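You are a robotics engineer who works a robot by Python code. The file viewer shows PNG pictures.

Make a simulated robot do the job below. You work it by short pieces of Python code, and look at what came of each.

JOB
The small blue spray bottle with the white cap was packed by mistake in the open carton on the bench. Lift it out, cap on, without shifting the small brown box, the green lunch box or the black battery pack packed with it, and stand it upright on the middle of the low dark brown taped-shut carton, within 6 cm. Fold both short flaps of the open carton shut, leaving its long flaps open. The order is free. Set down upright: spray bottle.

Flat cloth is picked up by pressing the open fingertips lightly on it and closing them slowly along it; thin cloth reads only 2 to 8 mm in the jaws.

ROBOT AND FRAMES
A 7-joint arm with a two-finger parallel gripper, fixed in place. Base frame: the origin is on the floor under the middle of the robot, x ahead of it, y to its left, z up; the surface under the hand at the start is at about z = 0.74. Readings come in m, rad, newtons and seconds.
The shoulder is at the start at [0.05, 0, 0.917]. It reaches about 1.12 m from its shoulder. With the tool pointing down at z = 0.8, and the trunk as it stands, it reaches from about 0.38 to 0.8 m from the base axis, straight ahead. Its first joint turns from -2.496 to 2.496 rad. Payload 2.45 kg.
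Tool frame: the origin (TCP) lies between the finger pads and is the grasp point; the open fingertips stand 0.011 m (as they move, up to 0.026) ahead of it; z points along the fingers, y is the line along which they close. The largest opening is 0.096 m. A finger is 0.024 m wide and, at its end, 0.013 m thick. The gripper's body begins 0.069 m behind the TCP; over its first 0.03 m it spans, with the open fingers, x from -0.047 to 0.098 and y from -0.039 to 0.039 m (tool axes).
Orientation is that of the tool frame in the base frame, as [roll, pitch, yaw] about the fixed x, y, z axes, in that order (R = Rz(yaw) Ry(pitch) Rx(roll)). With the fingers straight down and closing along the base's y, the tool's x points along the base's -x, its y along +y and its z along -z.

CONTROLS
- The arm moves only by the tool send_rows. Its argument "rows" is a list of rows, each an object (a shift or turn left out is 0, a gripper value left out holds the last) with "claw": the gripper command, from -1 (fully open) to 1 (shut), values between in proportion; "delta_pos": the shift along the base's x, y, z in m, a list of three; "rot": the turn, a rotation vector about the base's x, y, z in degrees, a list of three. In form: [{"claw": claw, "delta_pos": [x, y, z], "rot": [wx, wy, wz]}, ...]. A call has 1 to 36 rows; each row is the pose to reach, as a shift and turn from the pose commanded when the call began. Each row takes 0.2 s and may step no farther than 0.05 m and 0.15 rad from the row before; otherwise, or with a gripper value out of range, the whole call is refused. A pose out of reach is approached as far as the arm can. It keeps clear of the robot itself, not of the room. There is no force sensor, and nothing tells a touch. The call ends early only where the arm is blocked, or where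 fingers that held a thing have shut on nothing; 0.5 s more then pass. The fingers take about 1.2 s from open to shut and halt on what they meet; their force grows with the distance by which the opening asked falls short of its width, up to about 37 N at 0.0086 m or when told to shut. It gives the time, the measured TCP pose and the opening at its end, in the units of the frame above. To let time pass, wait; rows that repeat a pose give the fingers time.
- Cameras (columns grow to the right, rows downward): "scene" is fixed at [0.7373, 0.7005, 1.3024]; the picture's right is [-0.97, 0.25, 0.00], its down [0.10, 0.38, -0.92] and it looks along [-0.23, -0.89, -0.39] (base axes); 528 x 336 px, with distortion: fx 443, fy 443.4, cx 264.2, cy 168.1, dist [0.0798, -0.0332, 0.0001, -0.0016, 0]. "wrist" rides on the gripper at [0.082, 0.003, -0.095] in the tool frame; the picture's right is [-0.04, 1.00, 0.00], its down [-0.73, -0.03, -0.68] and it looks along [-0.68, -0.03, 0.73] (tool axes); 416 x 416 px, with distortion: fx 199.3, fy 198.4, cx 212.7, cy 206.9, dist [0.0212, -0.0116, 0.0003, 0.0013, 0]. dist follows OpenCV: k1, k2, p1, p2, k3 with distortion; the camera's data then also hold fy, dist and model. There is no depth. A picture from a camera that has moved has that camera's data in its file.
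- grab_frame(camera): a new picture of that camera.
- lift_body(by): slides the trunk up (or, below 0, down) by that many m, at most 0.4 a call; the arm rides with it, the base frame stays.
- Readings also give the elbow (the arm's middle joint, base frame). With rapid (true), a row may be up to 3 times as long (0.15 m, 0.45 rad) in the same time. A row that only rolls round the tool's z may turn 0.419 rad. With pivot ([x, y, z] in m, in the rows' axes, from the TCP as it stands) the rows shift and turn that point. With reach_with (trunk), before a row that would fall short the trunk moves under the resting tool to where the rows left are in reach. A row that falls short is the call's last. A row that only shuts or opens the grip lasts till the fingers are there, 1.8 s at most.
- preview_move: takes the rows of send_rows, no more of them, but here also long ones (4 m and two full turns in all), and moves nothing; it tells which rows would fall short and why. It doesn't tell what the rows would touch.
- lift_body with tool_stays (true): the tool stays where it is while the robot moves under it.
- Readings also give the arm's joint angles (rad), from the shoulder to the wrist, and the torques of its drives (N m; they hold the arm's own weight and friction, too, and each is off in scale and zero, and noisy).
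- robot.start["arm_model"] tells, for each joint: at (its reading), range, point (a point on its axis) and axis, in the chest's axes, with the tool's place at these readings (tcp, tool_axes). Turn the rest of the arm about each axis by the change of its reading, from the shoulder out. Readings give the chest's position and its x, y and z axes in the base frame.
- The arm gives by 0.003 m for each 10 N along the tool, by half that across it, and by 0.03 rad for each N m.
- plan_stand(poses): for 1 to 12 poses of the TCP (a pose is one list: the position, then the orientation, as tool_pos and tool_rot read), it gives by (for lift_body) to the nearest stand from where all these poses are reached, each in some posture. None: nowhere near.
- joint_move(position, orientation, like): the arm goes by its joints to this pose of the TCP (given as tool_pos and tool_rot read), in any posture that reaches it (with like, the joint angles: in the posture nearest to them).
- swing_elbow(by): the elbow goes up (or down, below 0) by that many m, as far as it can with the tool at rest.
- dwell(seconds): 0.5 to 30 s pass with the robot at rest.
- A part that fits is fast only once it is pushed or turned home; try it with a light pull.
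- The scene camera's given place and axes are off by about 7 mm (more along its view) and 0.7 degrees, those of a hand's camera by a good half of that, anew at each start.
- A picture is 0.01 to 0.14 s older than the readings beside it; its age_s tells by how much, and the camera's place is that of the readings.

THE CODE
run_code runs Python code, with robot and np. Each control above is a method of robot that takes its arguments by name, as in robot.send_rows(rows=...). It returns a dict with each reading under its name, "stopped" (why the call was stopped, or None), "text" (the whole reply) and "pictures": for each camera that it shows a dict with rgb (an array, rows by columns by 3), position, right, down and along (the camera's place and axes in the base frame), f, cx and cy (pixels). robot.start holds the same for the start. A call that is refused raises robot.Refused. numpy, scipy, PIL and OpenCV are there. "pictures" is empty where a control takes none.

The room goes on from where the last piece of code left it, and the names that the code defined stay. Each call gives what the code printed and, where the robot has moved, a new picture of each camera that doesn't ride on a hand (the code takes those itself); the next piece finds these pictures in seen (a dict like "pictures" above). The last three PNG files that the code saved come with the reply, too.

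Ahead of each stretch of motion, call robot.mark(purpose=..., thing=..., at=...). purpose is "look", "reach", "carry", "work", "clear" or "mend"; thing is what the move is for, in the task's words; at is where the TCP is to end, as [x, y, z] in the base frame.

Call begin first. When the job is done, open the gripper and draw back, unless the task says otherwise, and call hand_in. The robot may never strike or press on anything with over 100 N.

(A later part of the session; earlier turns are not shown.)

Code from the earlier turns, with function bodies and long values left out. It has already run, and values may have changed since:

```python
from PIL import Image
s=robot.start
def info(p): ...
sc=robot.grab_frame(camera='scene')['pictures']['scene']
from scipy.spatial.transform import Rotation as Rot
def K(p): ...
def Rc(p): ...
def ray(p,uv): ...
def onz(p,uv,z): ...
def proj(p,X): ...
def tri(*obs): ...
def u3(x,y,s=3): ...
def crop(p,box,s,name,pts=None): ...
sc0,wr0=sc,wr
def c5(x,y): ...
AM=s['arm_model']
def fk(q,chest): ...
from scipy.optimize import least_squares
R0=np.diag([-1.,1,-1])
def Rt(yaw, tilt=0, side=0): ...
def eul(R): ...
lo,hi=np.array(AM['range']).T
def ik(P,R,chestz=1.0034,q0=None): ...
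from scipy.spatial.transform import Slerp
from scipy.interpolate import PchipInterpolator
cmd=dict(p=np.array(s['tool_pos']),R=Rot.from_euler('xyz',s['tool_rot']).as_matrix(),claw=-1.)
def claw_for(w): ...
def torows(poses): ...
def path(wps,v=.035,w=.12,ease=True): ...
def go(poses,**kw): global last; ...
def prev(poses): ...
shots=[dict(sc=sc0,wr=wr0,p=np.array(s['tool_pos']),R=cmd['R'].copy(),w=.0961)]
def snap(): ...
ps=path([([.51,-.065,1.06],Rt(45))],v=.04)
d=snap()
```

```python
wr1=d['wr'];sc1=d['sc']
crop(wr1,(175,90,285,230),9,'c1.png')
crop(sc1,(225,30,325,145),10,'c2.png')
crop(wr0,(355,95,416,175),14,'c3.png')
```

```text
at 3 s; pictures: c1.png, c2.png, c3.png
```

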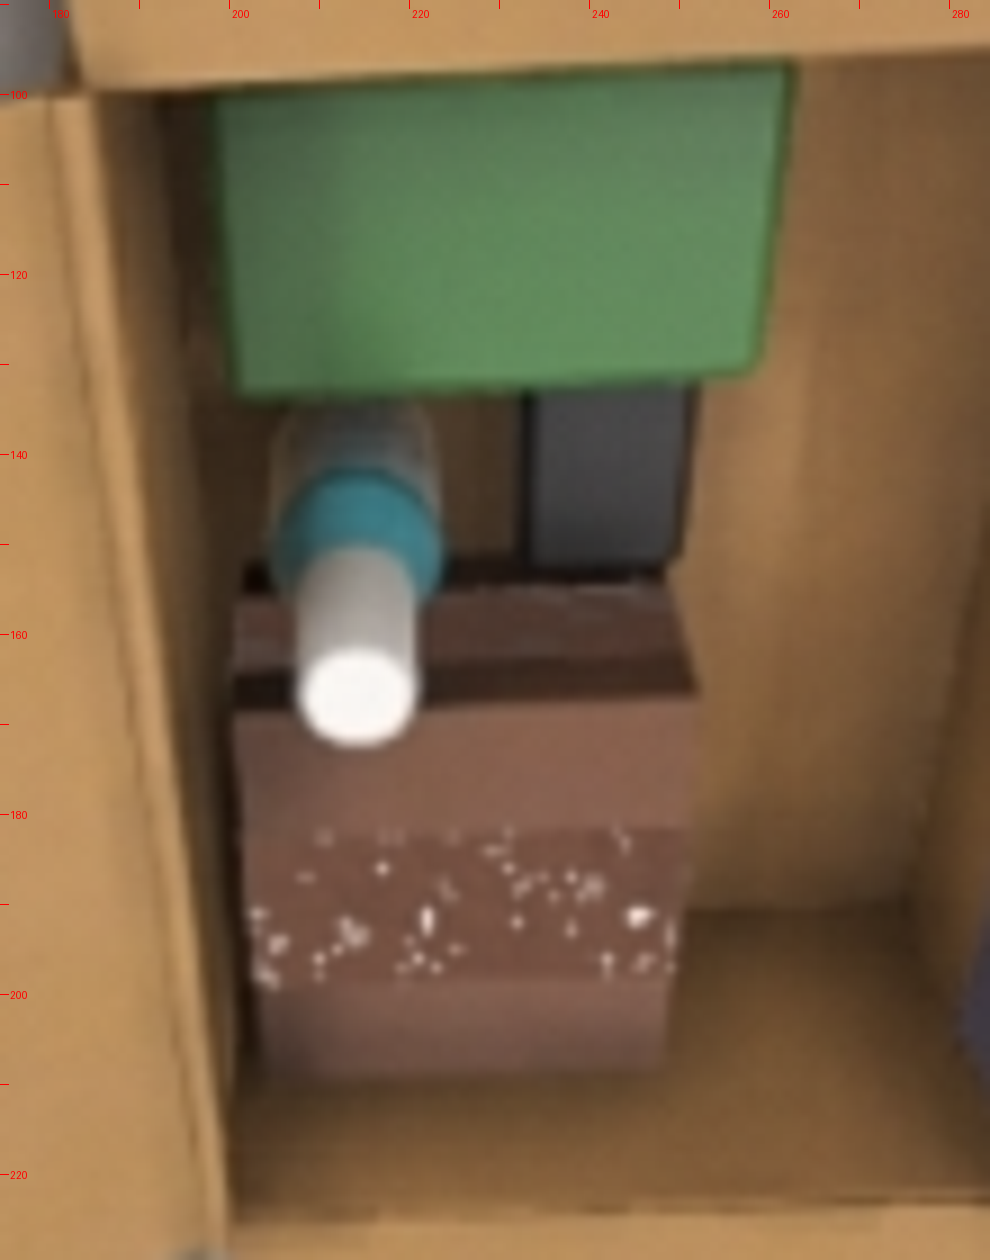

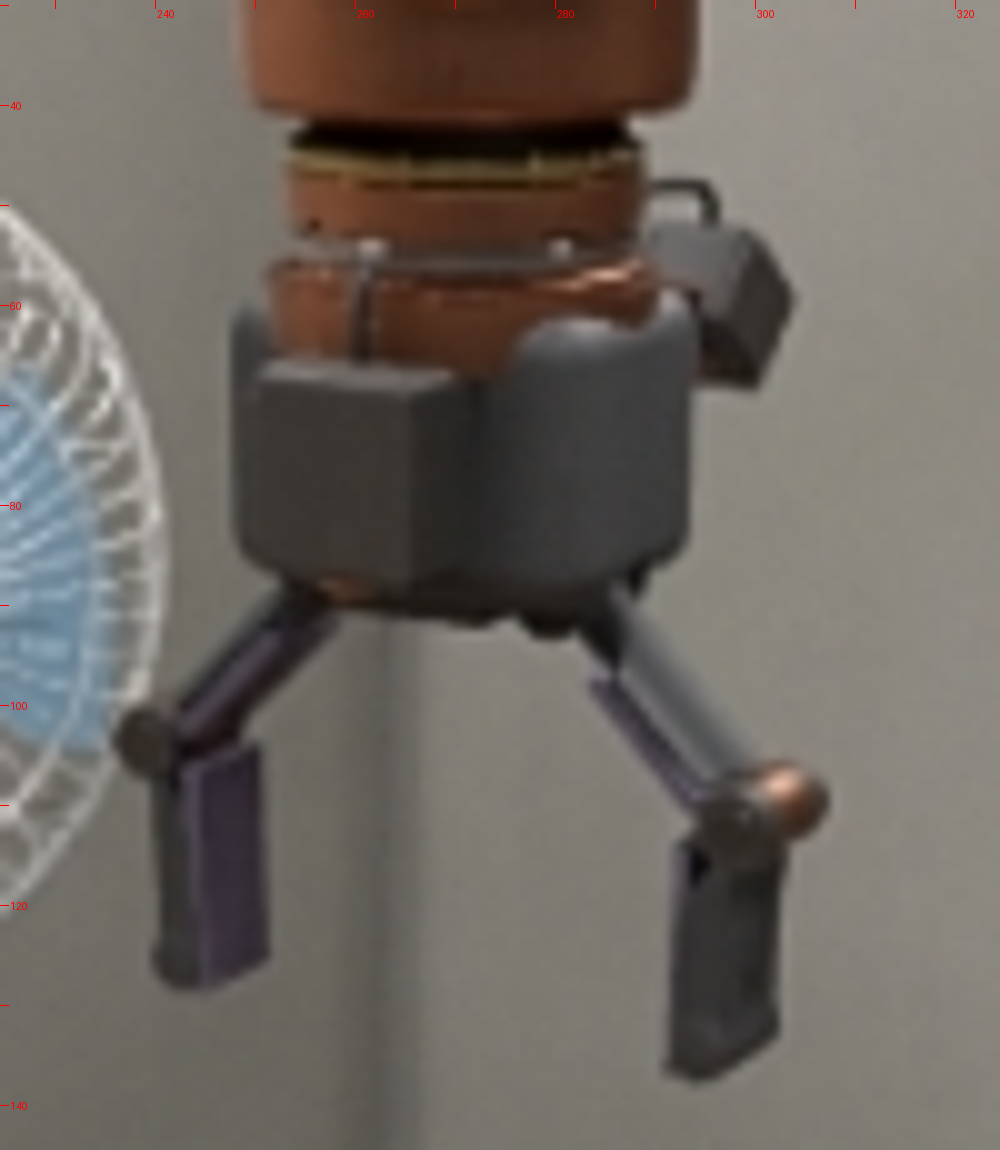

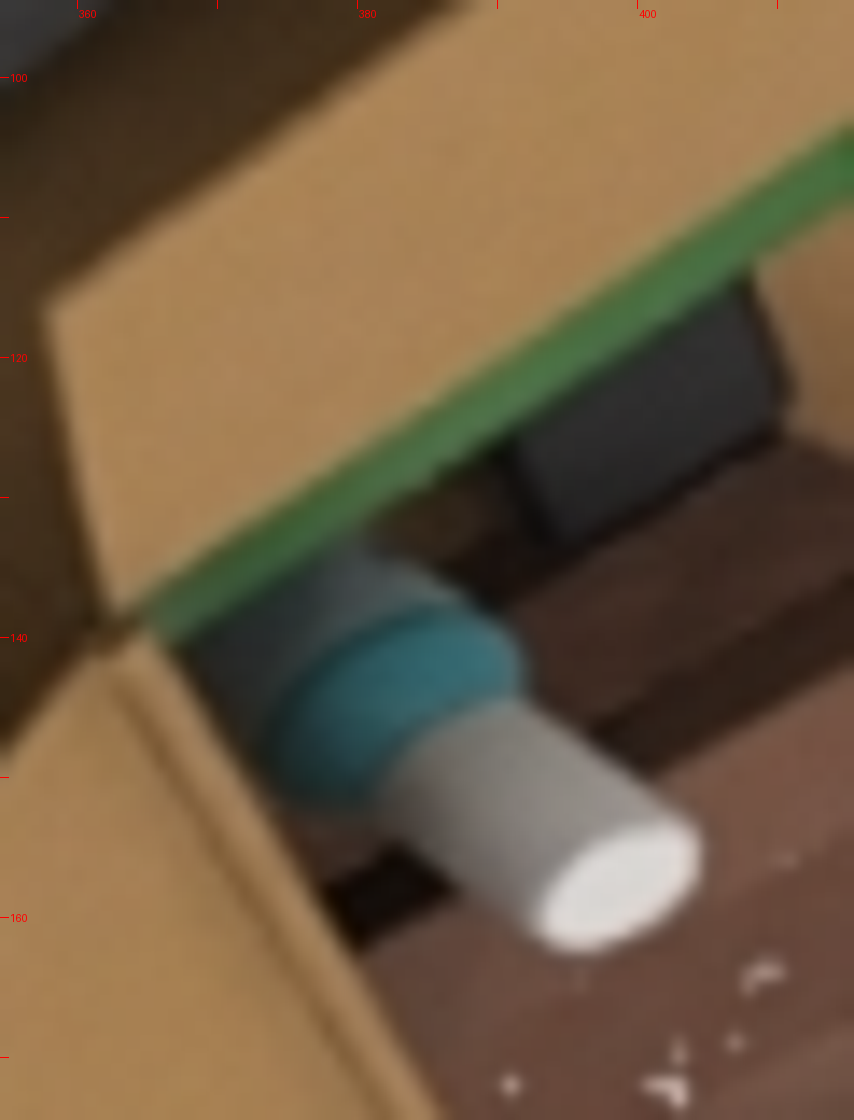

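```python
def cc(x0,y0,s): return lambda x,y:(x0+(x+.5)/s-.5,y0+(y+.5)/s-.5)
s11=cc(205,225,11);w14=cc(355,95,14);w9=cc(175,90,9);w6=cc(300,40,6);s10=cc(225,30,10);s10a=cc(225,0,10)
OBS={
'cap':[('s',s11(431,196)),(0,w14(618,887)),(1,w9(357,697))],
'LA':[('s',c5(513,105)),(0,w6(184,837)),(1,u3(317,344))],
'LB':[('s',c5(73,374)),(0,w6(464,1159)),(1,u3(471,738))],
'S1A':[('s',c5(784,89)),(0,w14(45,308)),(1,u3(500,23))],
'S2B':[('s',c5(80,598)),(1,u3(609,797))],
'br1':[('s',s11(735,627)),(1,w9(699,695))],
'br2':[('s',s11(208,432)),(1,w9(236,712))],
'gr1':[('s',s11(942,600)),(1,w9(757,374))],
'tb':[(0,u3(868,458)),(1,u3(359,250))],
'tt':[('s',u3(247,512)),(0,u3(657,753))],
'hA':[('s',c5(686,246)),(0,w14(138,630)),(1,w9(85,97))],
'hD':[('s',c5(1120,364)),(1,u3(994,279))],
}
FOBS=[('s',1,(0,-.048,.011),s10(235,973)),('s',1,(0,.060,.011),s10(738,1058)),('s',0,(0,-.048,.011),s10a(357,508)),('s',0,(0,.060,.011),s10a(472,568)),
(1,1,(.011,-.048,.011),u3(420,547)),(1,1,(-.011,-.048,.011),u3(449,622)),(1,1,(.011,.048,.011),u3(875,532)),(1,1,(-.011,.048,.011),u3(846,608))]
def adj(p,dr,dp):
    q=dict(p);R=Rot.from_rotvec(dr).as_matrix()
    for k in('right','down','along'): q[k]=R@p[k]
    q['position']=p['position']+dp;return q
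def cam(k,x=None,i=-1):
    x=CAL if x is None else x
    if k=='s': return adj(shots[i]['sc'],x[0:3],x[3:6])
    h=shots[k];return adj(h['wr'],h['R']@x[6:9],h['R']@x[9:12])
CAL=np.zeros(12)
def bundle():
    global CAL,PT
    names=list(OBS)
    X0=np.concatenate([tri(*[(cam(k),uv) for k,uv in OBS[n]])[0] for n in names])
    def f(x):
        r=[x[0:3]/.010,x[3:6]/.007,x[6:9]/.006,x[9:12]/.004]
        cs={k:cam(k,x) for k in ['s']+list(range(len(shots)))}
        for i,n in enumerate(names):
            for k,uv in OBS[n]: r.append((proj(cs[k],x[12+3*i:15+3*i])[0]-uv)/.6)
        for k,i,pt,uv in FOBS: r.append((proj(cs[k],shots[i]['p']+shots[i]['R']@np.array(pt))[0]-uv)/(.7 if k=='s' else 1.5))
        return np.concatenate(r)
    r=least_squares(f,np.r_[CAL,X0],x_scale=.01);CAL=r.x[:12];print('cal',CAL,'rms',np.sqrt(np.mean(r.fun**2)),'max',np.abs(r.fun).max())
    PT={n:r.x[12+3*i:15+3*i] for i,n in enumerate(names)};return r
r=bundle();print(r.fun.round(1))
for n in PT: print(n,PT[n])
dv=PT['LB']-PT['LA'];print(np.degrees(np.arctan2(dv[1],dv[0])));dv=PT['S2B']-PT['S1A'];print(np.degrees(np.arctan2(dv[1],dv[0])))
```

```text
cal [-0.0118  0.0082 -0.0143 -0.0014  0.0045 -0.0033 -0.0049 -0.0034 -0.0015
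  0.0041 -0.0041 -0.0016] rms 0.5653441465026174 max 2.4590140328426364
[-1.2  0.8 -1.4 -0.2  0.6 -0.5 -0.8 -0.6 -0.2  1.  -1.  -0.4 -0.2 -0.1
 -0.1 -0.2  0.3  0.  -1.   0.4  1.1 -0.1 -0.3 -0.5  0.4  0.2 -0.5 -0.
  0.1  0.6 -0.6  0.2  0.3 -0.2 -0.1 -0.1  0.2  0.1 -0.3  0.2 -0.4 -0.
  0.4 -0.2  0.3  0.1 -0.3  0.2  0.4  0.  -0.4  0.1 -0.   0.2  0.1 -0.1
  0.5  0.7 -0.2  1.1 -0.3 -0.   0.1 -0.2 -0.  -0.1 -0.7  0.2  0.4 -0.1
  0.2 -0.5  0.4  0.   0.5 -0.8  0.7 -0.8  1.4  0.2  0.5 -0.3 -2.5  0.1
 -0.4 -0. ]
cap [0.5813 0.0029 0.855 ]
LA [ 0.5915 -0.1629  0.9108]
LB [0.7717 0.0188 0.9108]
S1A [ 0.4693 -0.1609  0.9059]
S2B [0.7704 0.1403 0.9066]
br1 [0.5482 0.0757 0.8127]
br2 [0.6202 0.0026 0.8141]
gr1 [0.4996 0.0411 0.7842]
tb [ 0.6203 -0.1931  0.7382]
tt [ 0.8961 -0.3989  0.8715]
hA [ 0.5295 -0.1005  0.8663]
hD [0.394  0.0347 0.8659]
45.230961662009705
45.00348407374665
at 3 s; pictures: none, as the robot has not moved
```

```python
a=np.radians(45.1);U=np.array([np.cos(a),np.sin(a),0]);V=np.array([-np.sin(a),np.cos(a),0]);Z=np.array([0,0,1.])
O=np.array([.5295,-.1005,0])
def uvz(X): return np.array([(X-O)@U,(X-O)@V,X[2]])
def W(u,v,z): return O+u*U+v*V+z*Z
for n in PT: print(n,uvz(PT[n]))
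S=cam('s');W1=cam(1);W0=cam(0)
print('inner corners',[uvz(onz(S,c5(*uv),.861)) for uv in[(684,262),(284,578),(803,783),(1112,380)]])
print('floor',uvz(onz(W1,w9(915,900),.744)),uvz(onz(W1,w9(160,100),.744)),uvz(onz(W1,w9(245,565),.744)))
print('batt',uvz(onz(W1,w9(530,560),.765)),uvz(onz(W1,w9(675,560),.765)),uvz(onz(S,s11(875,718),.765)))
print('S tips',uvz(onz(S,c5(1197,186),.906)),uvz(onz(S,c5(645,834),.906)))
print('L tips',uvz(onz(S,c5(1362,320),.911)),uvz(onz(S,c5(1108,740),.911)))
B=PT['cap']
def zat(p,uv,B):
    o,dd=ray(p,uv);t=((B-o)[:2]@dd[:2])/(dd[:2]@dd[:2]);X=o+t*dd;return X[2],np.linalg.norm((X-B)[:2])
for uv in[(362,205),(500,205),(362,410),(504,410),(333,470),(548,505),(548,540)]: print(uv,zat(S,s11(*uv),B))
print('taped',[onz(S,u3(*uv),.8715) for uv in[(247,512),(383,780)]],onz(W1,u3(259,314),.8715),onz(S,u3(404,971),.74))
print(zat(W1,u3(259,314),PT['tb']))
```

```text
cap [0.1098 0.0363 0.855 ]
LA [-0.0004 -0.0879  0.9108]
LB [ 0.2555 -0.0873  0.9108]
S1A [-0.0853  0.0001  0.9059]
S2B [ 0.3407 -0.0007  0.9066]
br1 [0.138  0.1111 0.8127]
br2 [0.1371 0.0085 0.8141]
gr1 [0.0792 0.1211 0.7842]
tb [-0.0015 -0.1297  0.7382]
tt [ 0.0474 -0.4703  0.8715]
hA [-0.     -0.      0.8663]
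hD [0.0002 0.1914 0.8659]
inner corners [array([0.0041, 0.0018, 0.861 ]), array([ 0.2572, -0.0003,  0.861 ]), array([0.259 , 0.1918, 0.861 ]), array([0.0041, 0.1908, 0.861 ])]
floor [0.2517 0.1934 0.744 ] [ 0.0316 -0.001   0.744 ] [0.1375 0.0084 0.744 ]
batt [0.1287 0.0773 0.765 ] [0.1304 0.1115 0.765 ] [0.0913 0.1142 0.765 ]
S tips [-0.0834  0.1912  0.906 ] [0.3417 0.1898 0.906 ]
L tips [0.0018 0.2789 0.911 ] [0.2569 0.2793 0.911 ]
(362, 205) (np.float64(0.8533831193837143), np.float64(0.011522890178945635))
(500, 205) (np.float64(0.8527193454682613), np.float64(0.011968814063843978))
(362, 410) (np.float64(0.8124087124464248), np.float64(0.012173413254376049))
(504, 410) (np.float64(0.8116266484642953), np.float64(0.012419867818090635))
(333, 470) (np.float64(0.8004708715305732), np.float64(0.017396388438988854))
(548, 505) (np.float64(0.7921074225141483), np.float64(0.02001245530825289))
(548, 540) (np.float64(0.784841728948212), np.float64(0.019996358799448496))
taped [array([ 0.8971, -0.4017,  0.8715]), array([0.7868, 0.0306, 0.8715])] [ 0.6189 -0.1924  0.8715] [0.7877 0.0318 0.74  ]
(np.float64(0.8690588264701382), np.float64(0.00013496174773197276))
at 3 s; pictures: none, as the robot has not moved
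```

```python
Rg=Rt(-35,24)
G=np.array([B[0],B[1],.839])-.008*Rg[:,2]
PG=G-.075*Rg[:,2]
Rp=Rt(-20,24);C=np.array([.842,-.185,.870])
PL=C+[0,0,.839-.744]-.008*Rp[:,2]
print(G,PG,PL)
prev([(PG,Rg,0),(G,Rg,0),(G+[0,0,.2],Rg,0),(PL+[-.1,.07,.08],Rp,0),(PL+[0,0,.04],Rp,0),(PL,Rp,0),(PL-.08*Rp[:,2],Rp,0)])
ps=path([(PG-.06*Rg[:,2]+[0,0,.0],Rt(-28,21),claw_for(.05)),(PG,Rg,claw_for(.048),.03)],w=.13)
prev(ps)
```

```text
[0.5786 0.0048 0.8463] [0.5537 0.0223 0.9148] [ 0.8389 -0.1839  0.9723]
7 every row is in reach
14 every row is in reach
at 3 s; pictures: scene
```

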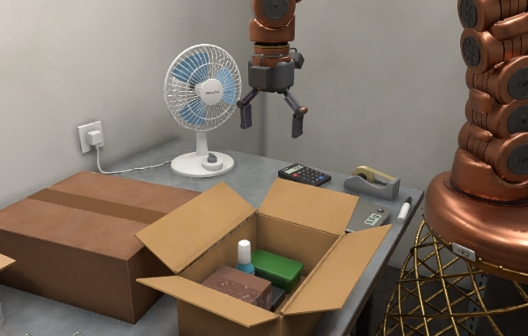

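```python
robot.mark(purpose='reach',thing='small blue spray bottle',at=G.tolist())
go(ps);d=snap()
crop(cam(2),(130,90,300,260),7,'c1.png',pts=[B,[B[0],B[1],.811],PT['br1'],PT['br2'],PT['gr1']])
```

```text
t: 6.0
tool_pos: [0.5538, 0.0231, 0.9151]
tool_rot: [-3.141, 0.417, 2.532]
grip_width: 0.0487
joint angles: [-0.049, 0.134, -0.36, 0.522, 0.784, 0.138, 0.358]
joint torques: [0.91, -19.77, 5.03, -3.27, 0.02, 0.32, -0.08]
elbow: [0.3255, 0.1457, 1.3133]
joints allow a turn about the tool's z of: [2.793, -4.712]
trunk travel left (down, up): [-0.577, 0.063]
chest position: [0.0004, 0.0008, 1.0031]
chest axes: [[1.0, 0.0, 0.0], [0.0, 1.0, -0.0001], [0.0, 0.0001, 1.0]]
stopped None cmd [0.5537 0.0223 0.9148]
shot 2
at 6 s; pictures: scene, sc.png, wr.png, c1.png
```

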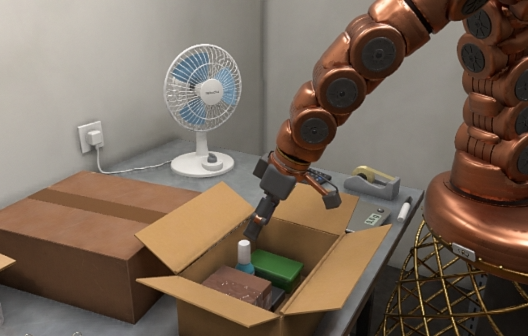

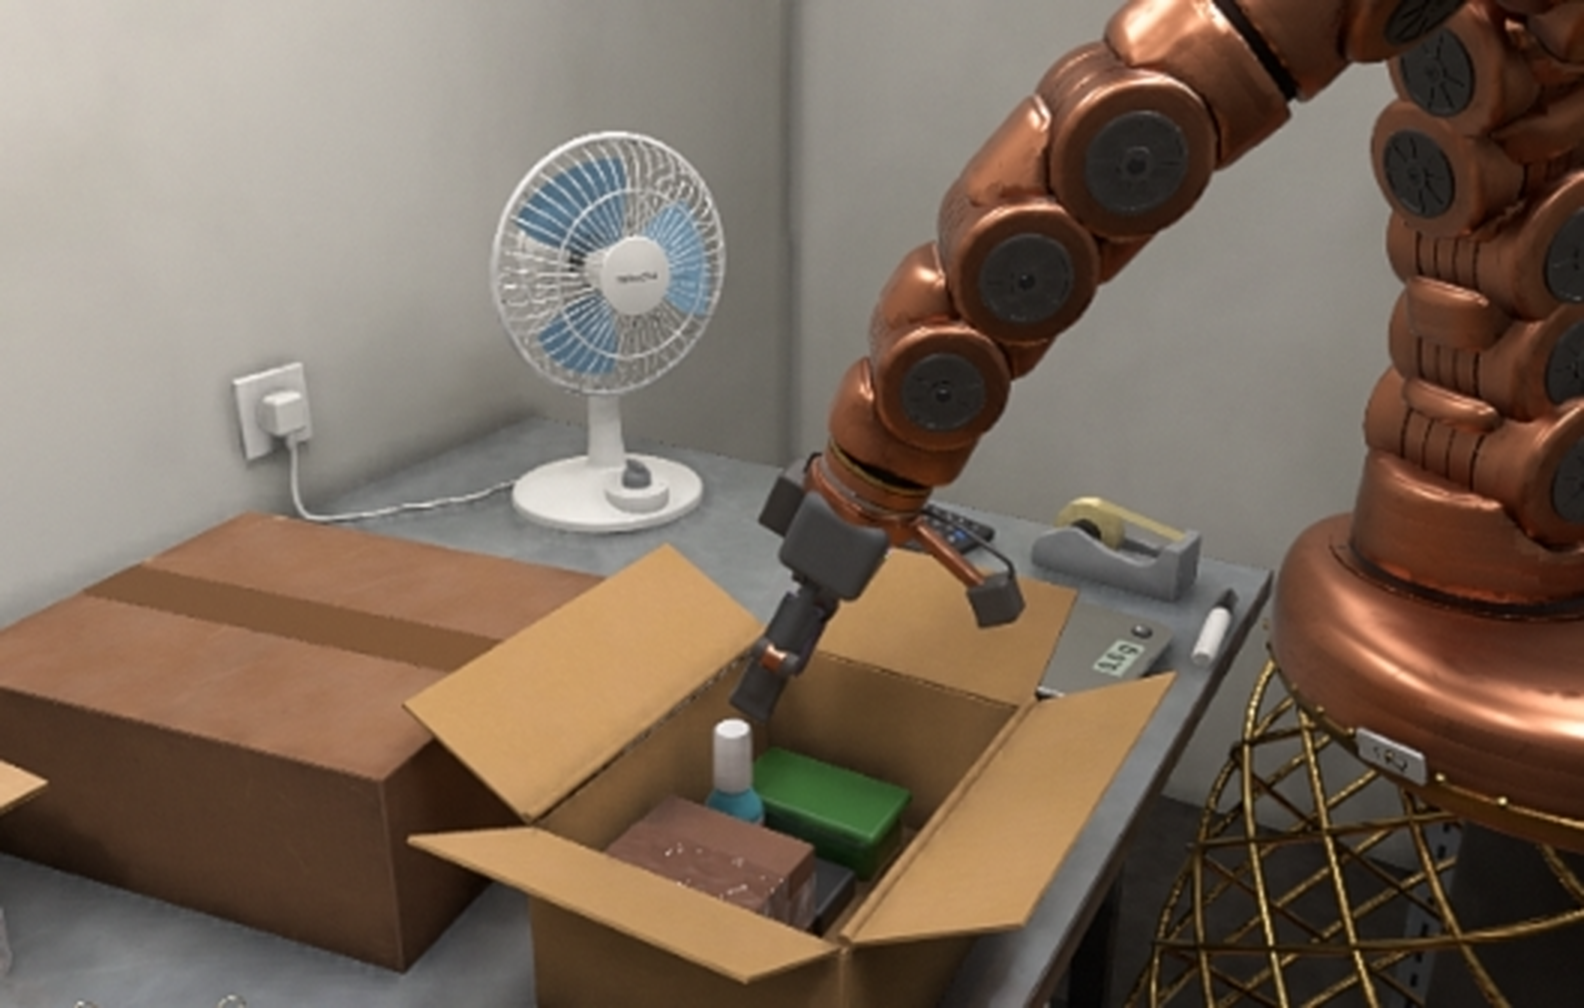

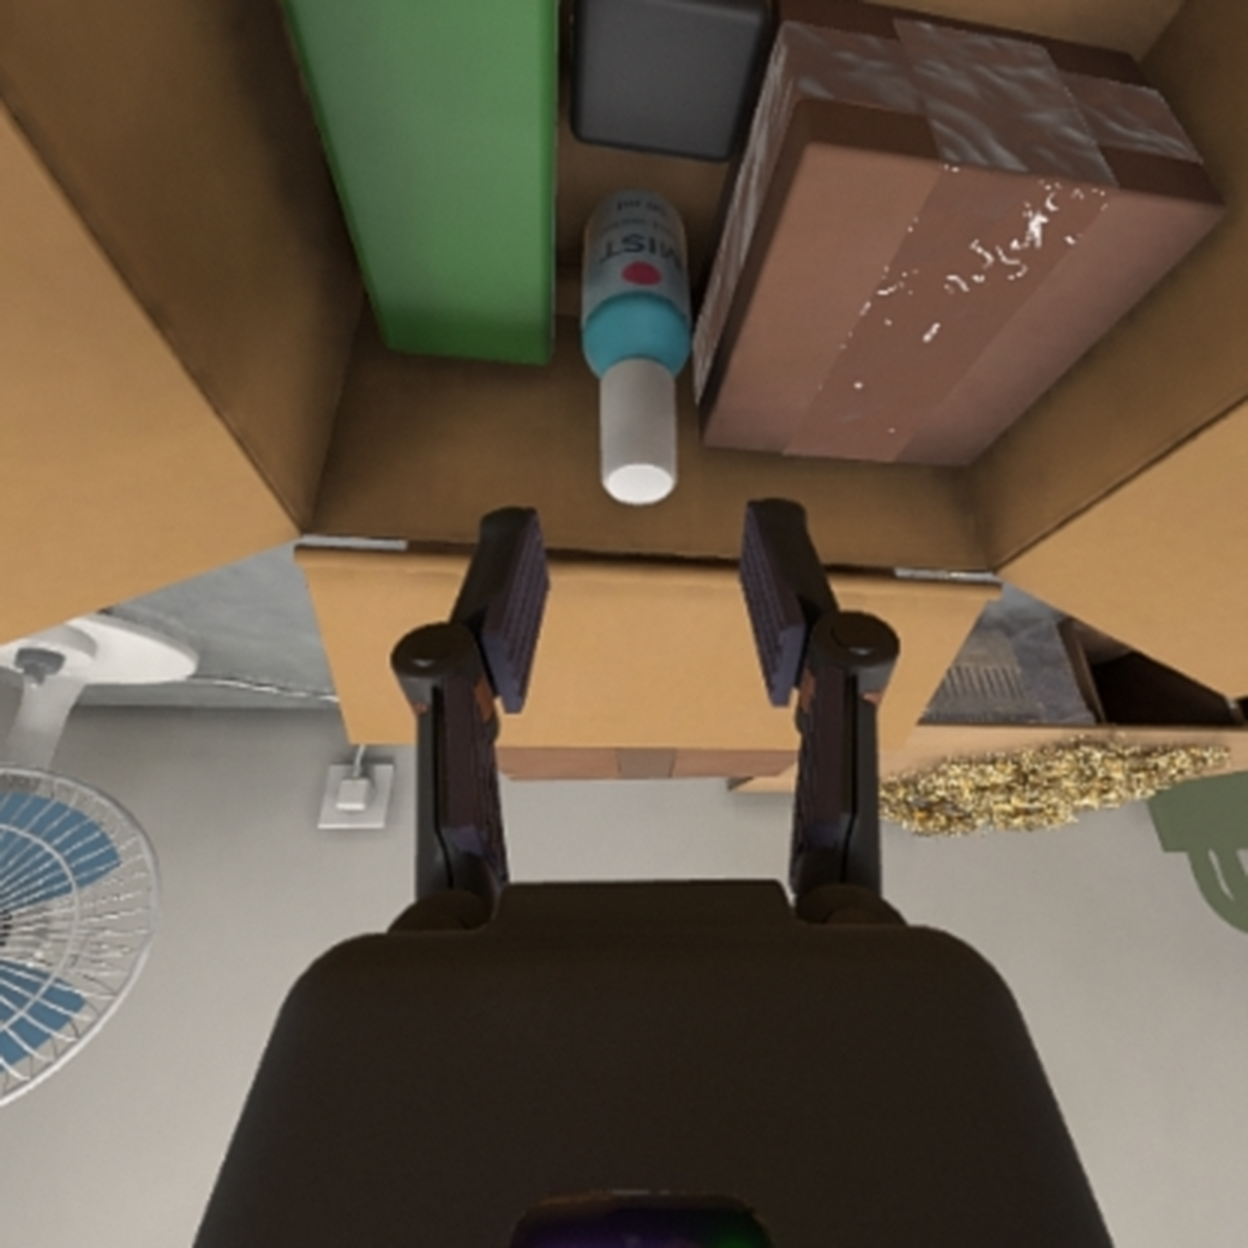

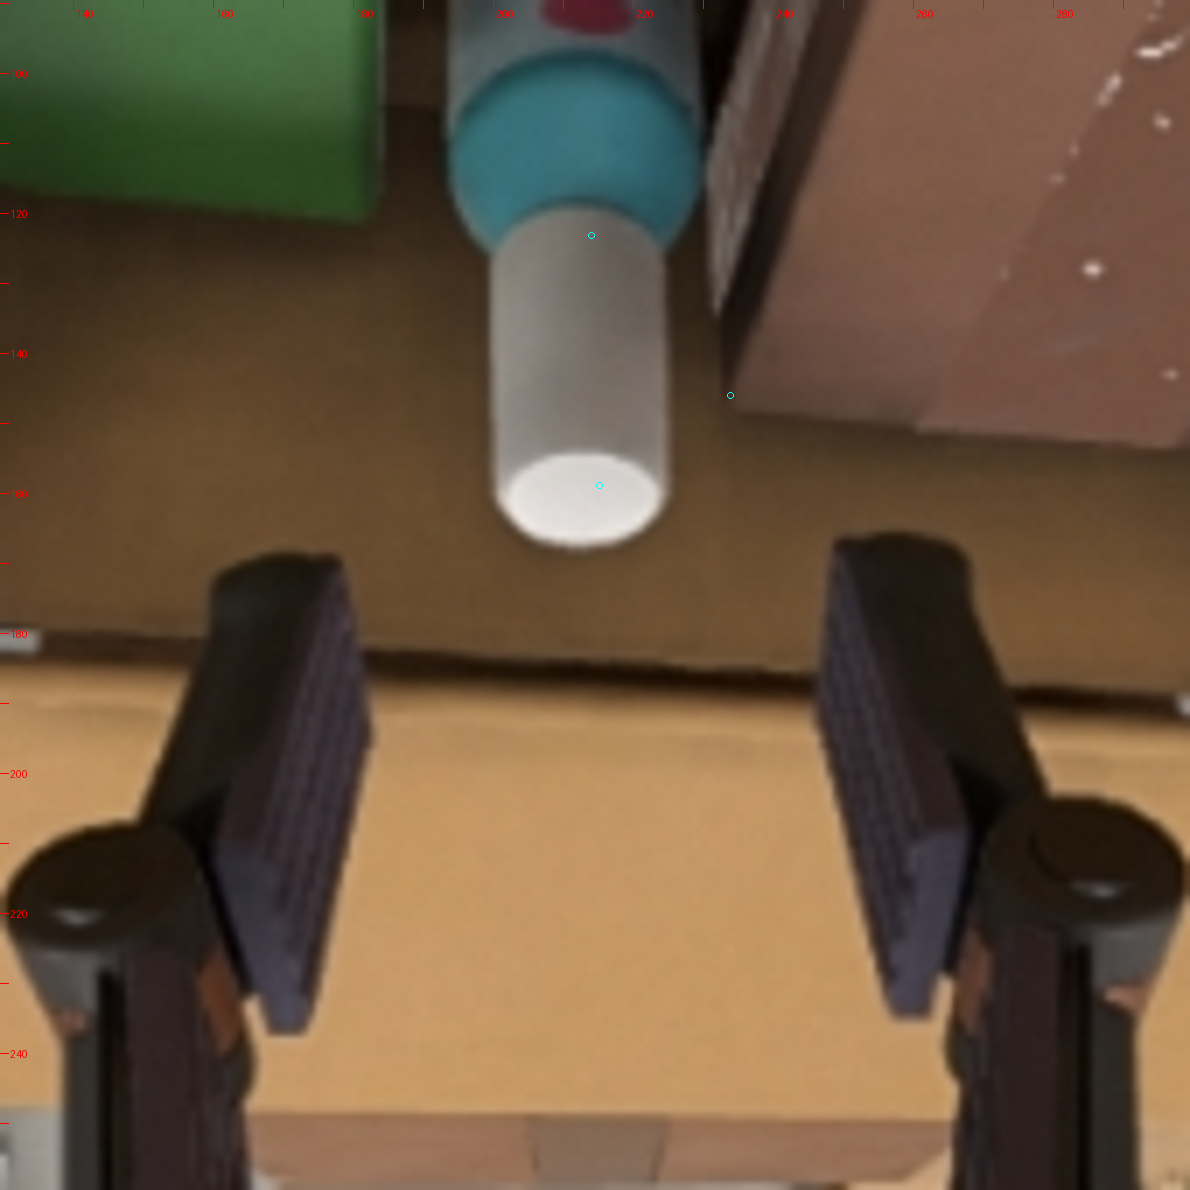

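```python
w7=cc(130,90,7)
OBS['cap'].append((2,w7(582,499)));OBS['br2'].append((2,w7(735,410)));OBS['br1'].append((2,u3(807,143)))
OBS['LA'].append((2,u3(350,743)));OBS['LB'].append((2,u3(902,749)));OBS['hA'].append((2,u3(295,547)))
FOBS+= [(2,2,(.011,-.0243,.025),w7(340,560)),(2,2,(.011,.0243,.025),w7(836,543))]
r=bundle()
for n in PT: print(n,PT[n],uvz(PT[n]))
print(Rg.T@(PT['cap']-shots[2]['p']))
```

```text
cal [-0.0121  0.0085 -0.0136 -0.0039 -0.0003 -0.0045 -0.005  -0.0052 -0.0039
  0.0047 -0.0037 -0.0013] rms 0.6877847309092929 max 3.2204934247938204
cap [0.5798 0.0022 0.8572] [0.1083 0.0369 0.8572]
LA [ 0.5901 -0.1622  0.9127] [-0.0009 -0.0865  0.9127]
LB [0.7694 0.0193 0.913 ] [ 0.2542 -0.0854  0.913 ]
S1A [ 0.4688 -0.1604  0.907 ] [-0.0853  0.0007  0.907 ]
S2B [0.7679 0.1399 0.9086] [0.3386 0.0008 0.9086]
br1 [0.5473 0.0745 0.8153] [0.1366 0.1109 0.8153]
br2 [0.6196 0.0038 0.8174] [0.1375 0.0098 0.8174]
gr1 [0.4988 0.0405 0.7866] [0.0782 0.1212 0.7866]
tb [ 0.62   -0.1921  0.7389] [-0.001  -0.1287  0.7389]
tt [ 0.8935 -0.3969  0.8735] [ 0.0469 -0.4671  0.8735]
hA [ 0.5282 -0.1003  0.8668] [-0.0007  0.0011  0.8668]
hD [0.3937 0.0338 0.8677] [-0.0007  0.191   0.8677]
[-0.0068 -0.0022  0.0664]
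at 6 s; pictures: none, as the robot has not moved
```

```python
B=PT['cap'].copy()
G=np.array([B[0],B[1],.842])-.008*Rg[:,2]
ps=path([(G+[0,-.0005,0],Rg,claw_for(.042))],v=.022)
ps+=[(ps[-1][0],Rg,claw_for(.042)),(ps[-1][0],Rg,claw_for(.016))]
robot.mark(purpose='reach',thing='small blue spray bottle',at=G.tolist())
go(ps);d=snap()
```

```text
t: 8.7
tool_pos: [0.5765, 0.0023, 0.8497]
tool_rot: [3.136, 0.414, 2.53]
grip_width: 0.0242
joint angles: [-0.003, 0.197, -0.316, 0.515, 0.763, 0.075, 0.328]
joint torques: [1.08, -21.65, 4.18, -1.2, 0.07, -0.37, -0.11]
elbow: [0.3767, 0.124, 1.2665]
joints allow a turn about the tool's z of: [2.967, -4.887]
trunk travel left (down, up): [-0.577, 0.063]
chest position: [0.0004, 0.0008, 1.003]
chest axes: [[1.0, 0.0, 0.0], [0.0, 1.0, -0.0001], [0.0, 0.0001, 1.0]]
stopped None cmd [0.5771 0.0036 0.8493]
shot 3
at 9 s; pictures: scene, sc.png, wr.png
```

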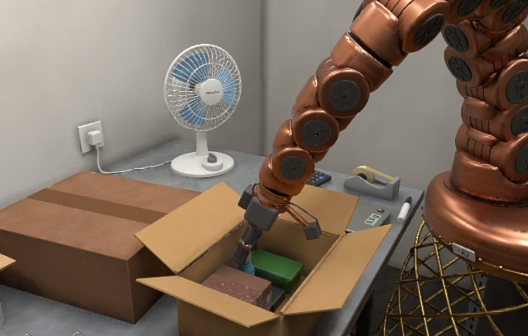

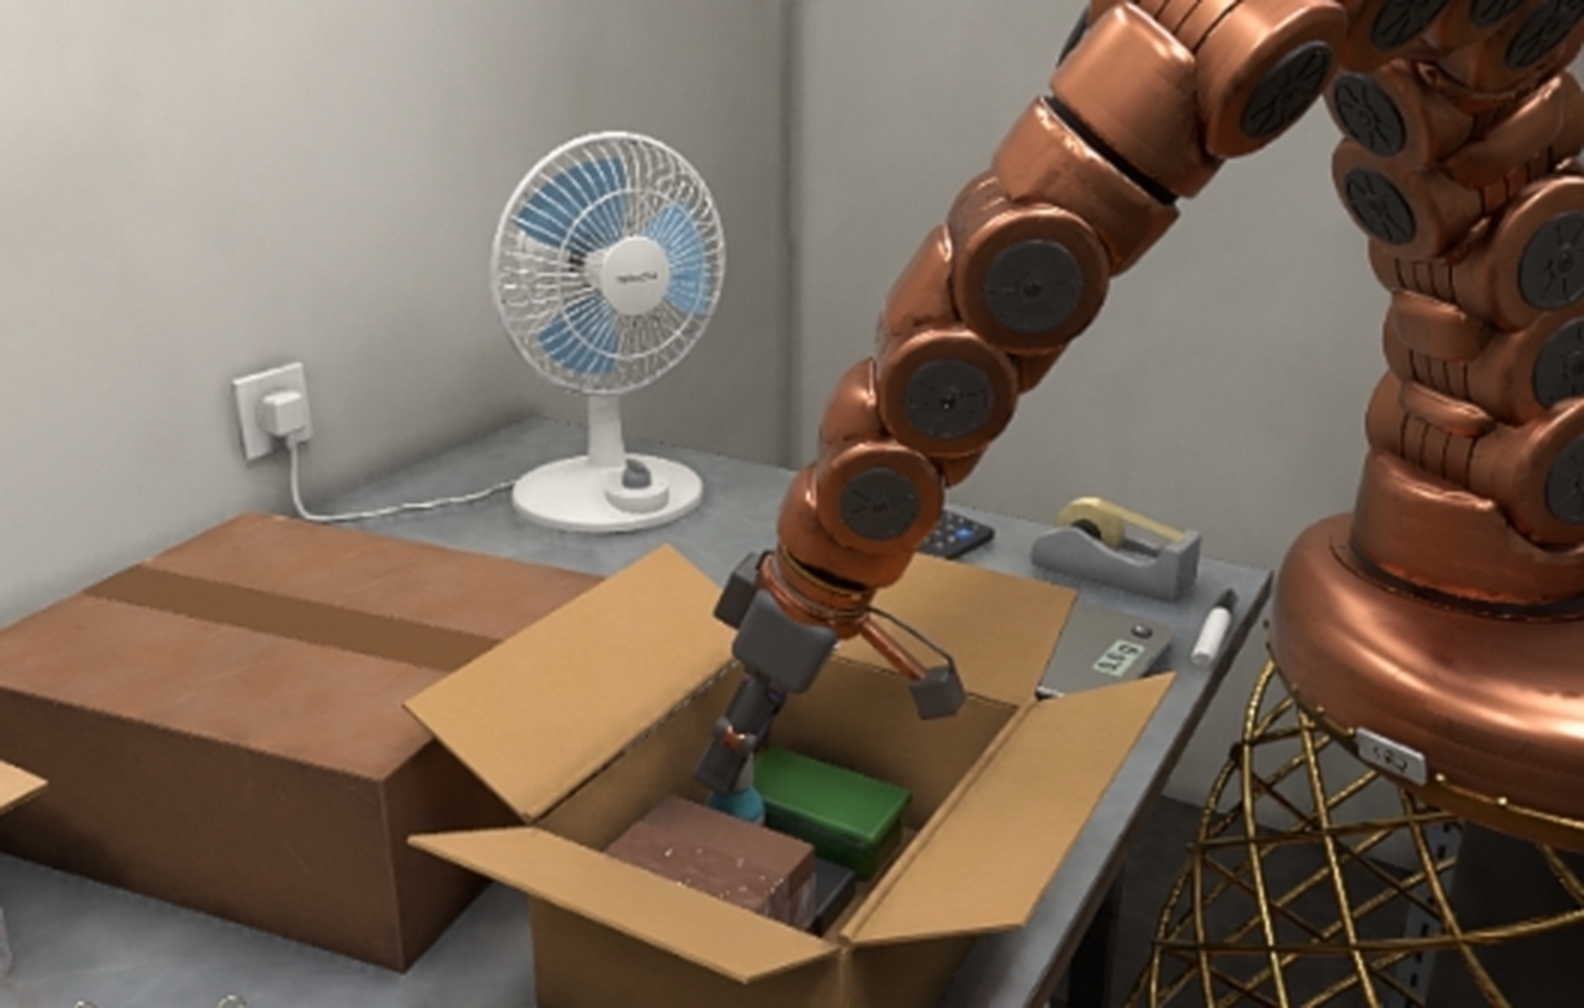

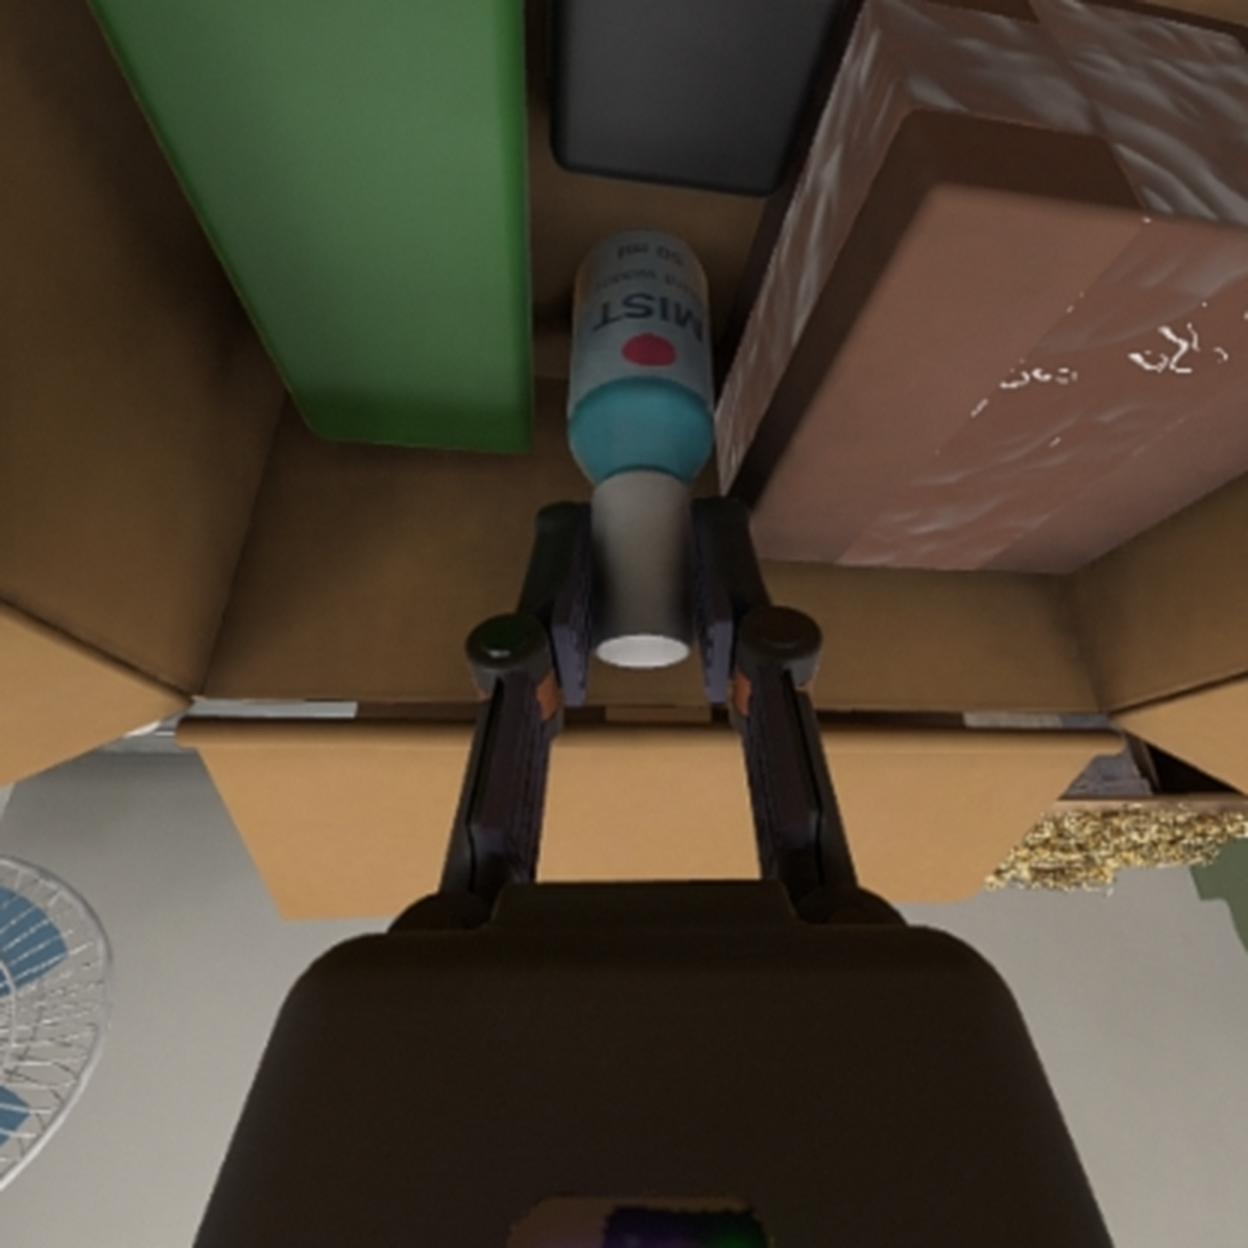

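```python
Gc=cmd['p'].copy()
robot.mark(purpose='carry',thing='small blue spray bottle',at=(Gc+[0,0,.03]).tolist())
go(path([(Gc+[0,0,.03],Rg)],v=.012));d=snap()
```

```text
t: 10.1
tool_pos: [0.5768, 0.0025, 0.8794]
tool_rot: [3.136, 0.414, 2.53]
grip_width: 0.0242
joint angles: [0.012, 0.173, -0.337, 0.508, 0.756, 0.106, 0.34]
joint torques: [0.65, -24.61, 5.22, -2.39, 0.13, -0.84, -0.04]
elbow: [0.3617, 0.1258, 1.2888]
joints allow a turn about the tool's z of: [2.967, -4.712]
trunk travel left (down, up): [-0.577, 0.063]
chest position: [0.0005, 0.0008, 1.003]
chest axes: [[1.0, 0.0, -0.0001], [0.0, 1.0, -0.0001], [0.0001, 0.0001, 1.0]]
stopped None cmd [0.5771 0.0036 0.8793]
shot 4
at 10 s; pictures: scene, sc.png, wr.png
```

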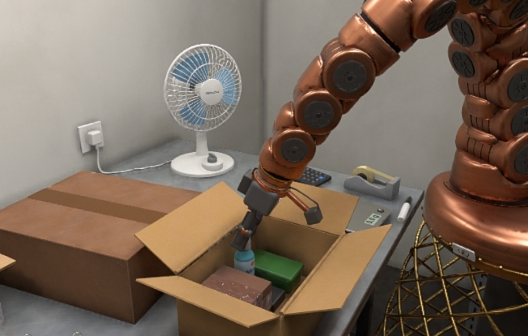

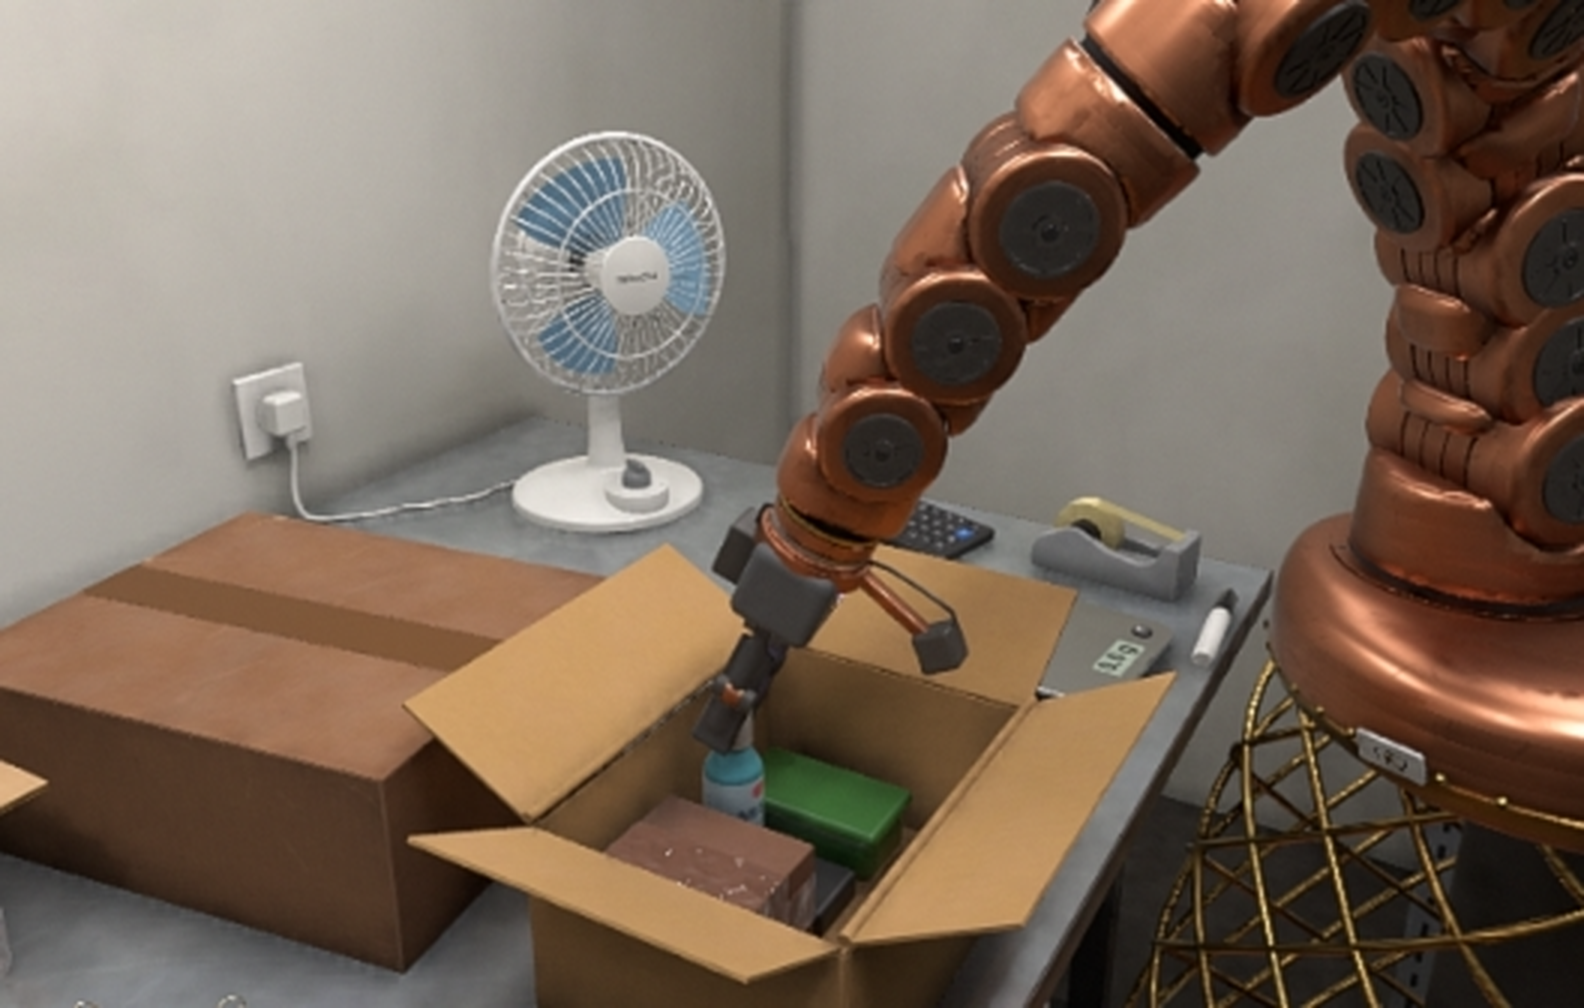

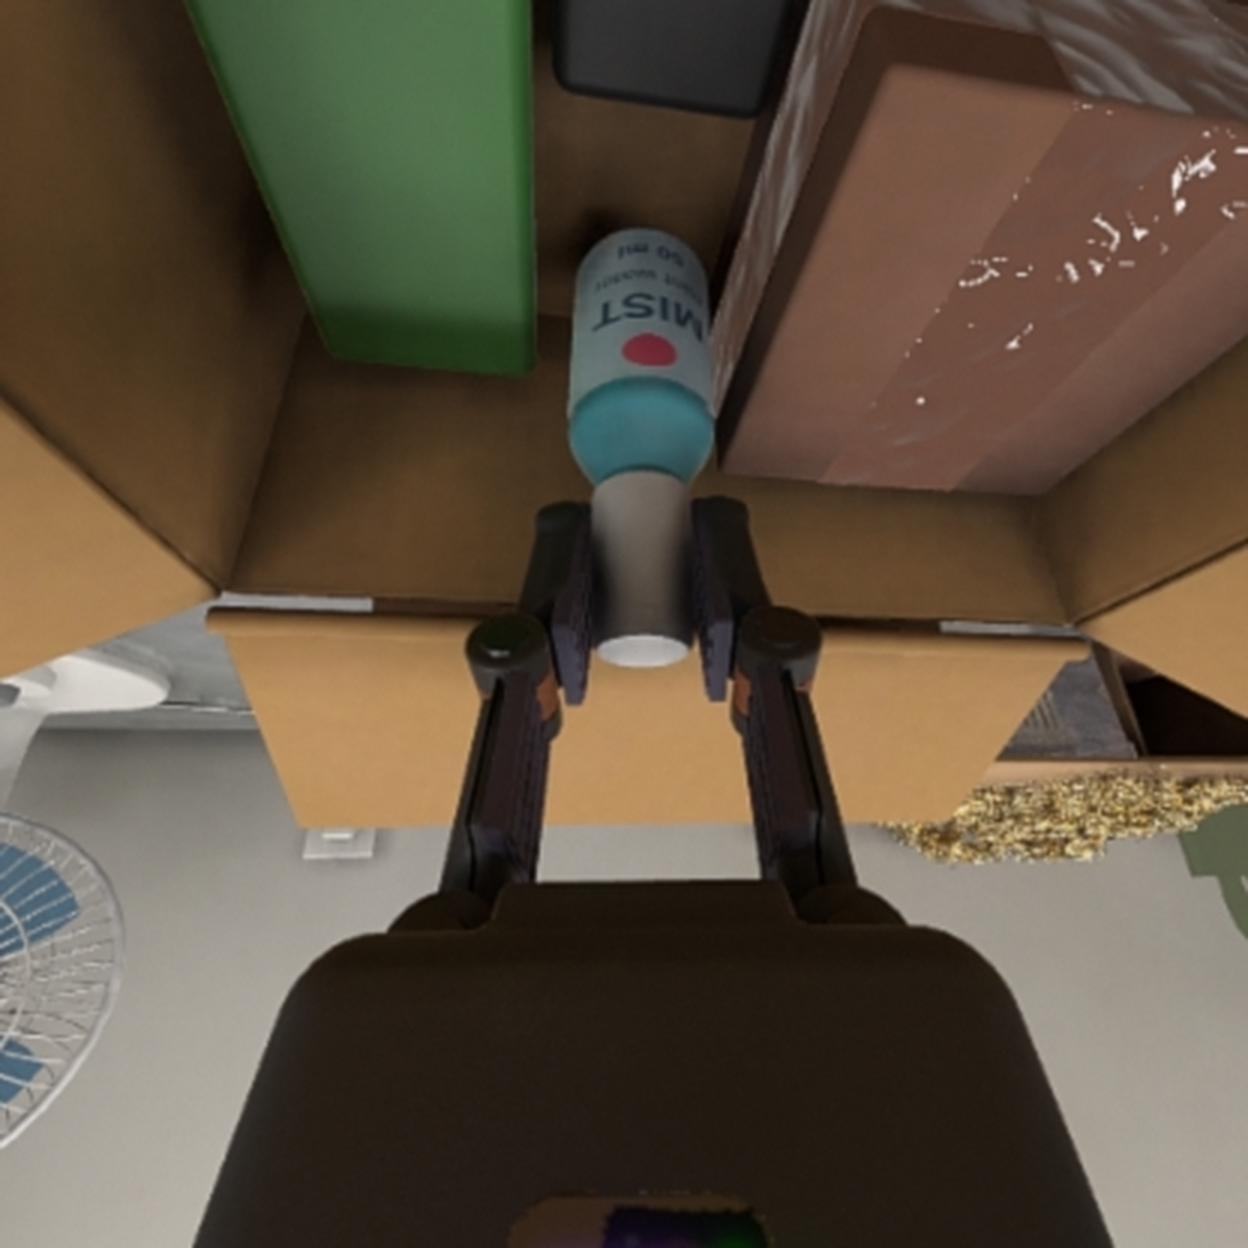

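```python
S=cam('s')
c1=onz(S,u3(247,512),.872);c2=onz(S,u3(383,780),.872);C=(c1+c2)/2;print(C,zat(cam(1),u3(259,314),PT['tb']))
PL=C+[0,0,.842-.744]-.008*Rp[:,2]
ps=path([(Gc+[0,0,.11],Rg,None,.028),(Gc+[.02,-.014,.18],Rt(-33,24)),(Gc+[.10,-.07,.205],Rt(-29,24)),(np.r_[PL[:2]+[-.05,.035],1.04],Rt(-22,24)),(PL+[0,0,.02],Rp,None,.025)],v=.035)
if 'every row' in prev(ps):
    robot.mark(purpose='carry',thing='small blue spray bottle',at=PL.tolist())
    go(ps);d=snap()
    crop(cam('s'),(60,120,150,220),11,'c1.png',pts=[C])
```

```text
[ 0.8396 -0.1871  0.872 ] (np.float64(0.8693636857951228), np.float64(9.577693056138023e-05))
17 every row is in reach
t: 14.1
tool_pos: [0.8367, -0.1856, 0.9971]
tool_rot: [3.139, 0.417, 2.792]
grip_width: 0.0242
joint angles: [0.611, 0.454, -0.26, -0.038, -0.003, 0.501, 0.271]
joint torques: [0.99, -35.98, 3.49, 0.11, -0.17, -1.79, -0.02]
elbow: [0.5111, -0.1298, 1.2002]
joints allow a turn about the tool's z of: [2.967, -3.142]
trunk travel left (down, up): [-0.577, 0.063]
chest position: [0.0004, 0.0008, 1.0031]
chest axes: [[1.0, 0.0, 0.0], [0.0, 1.0, -0.0001], [0.0, 0.0001, 1.0]]
stopped None cmd [ 0.8365 -0.186   0.9973]
shot 5
at 14 s; pictures: scene, sc.png, wr.png, c1.png
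```

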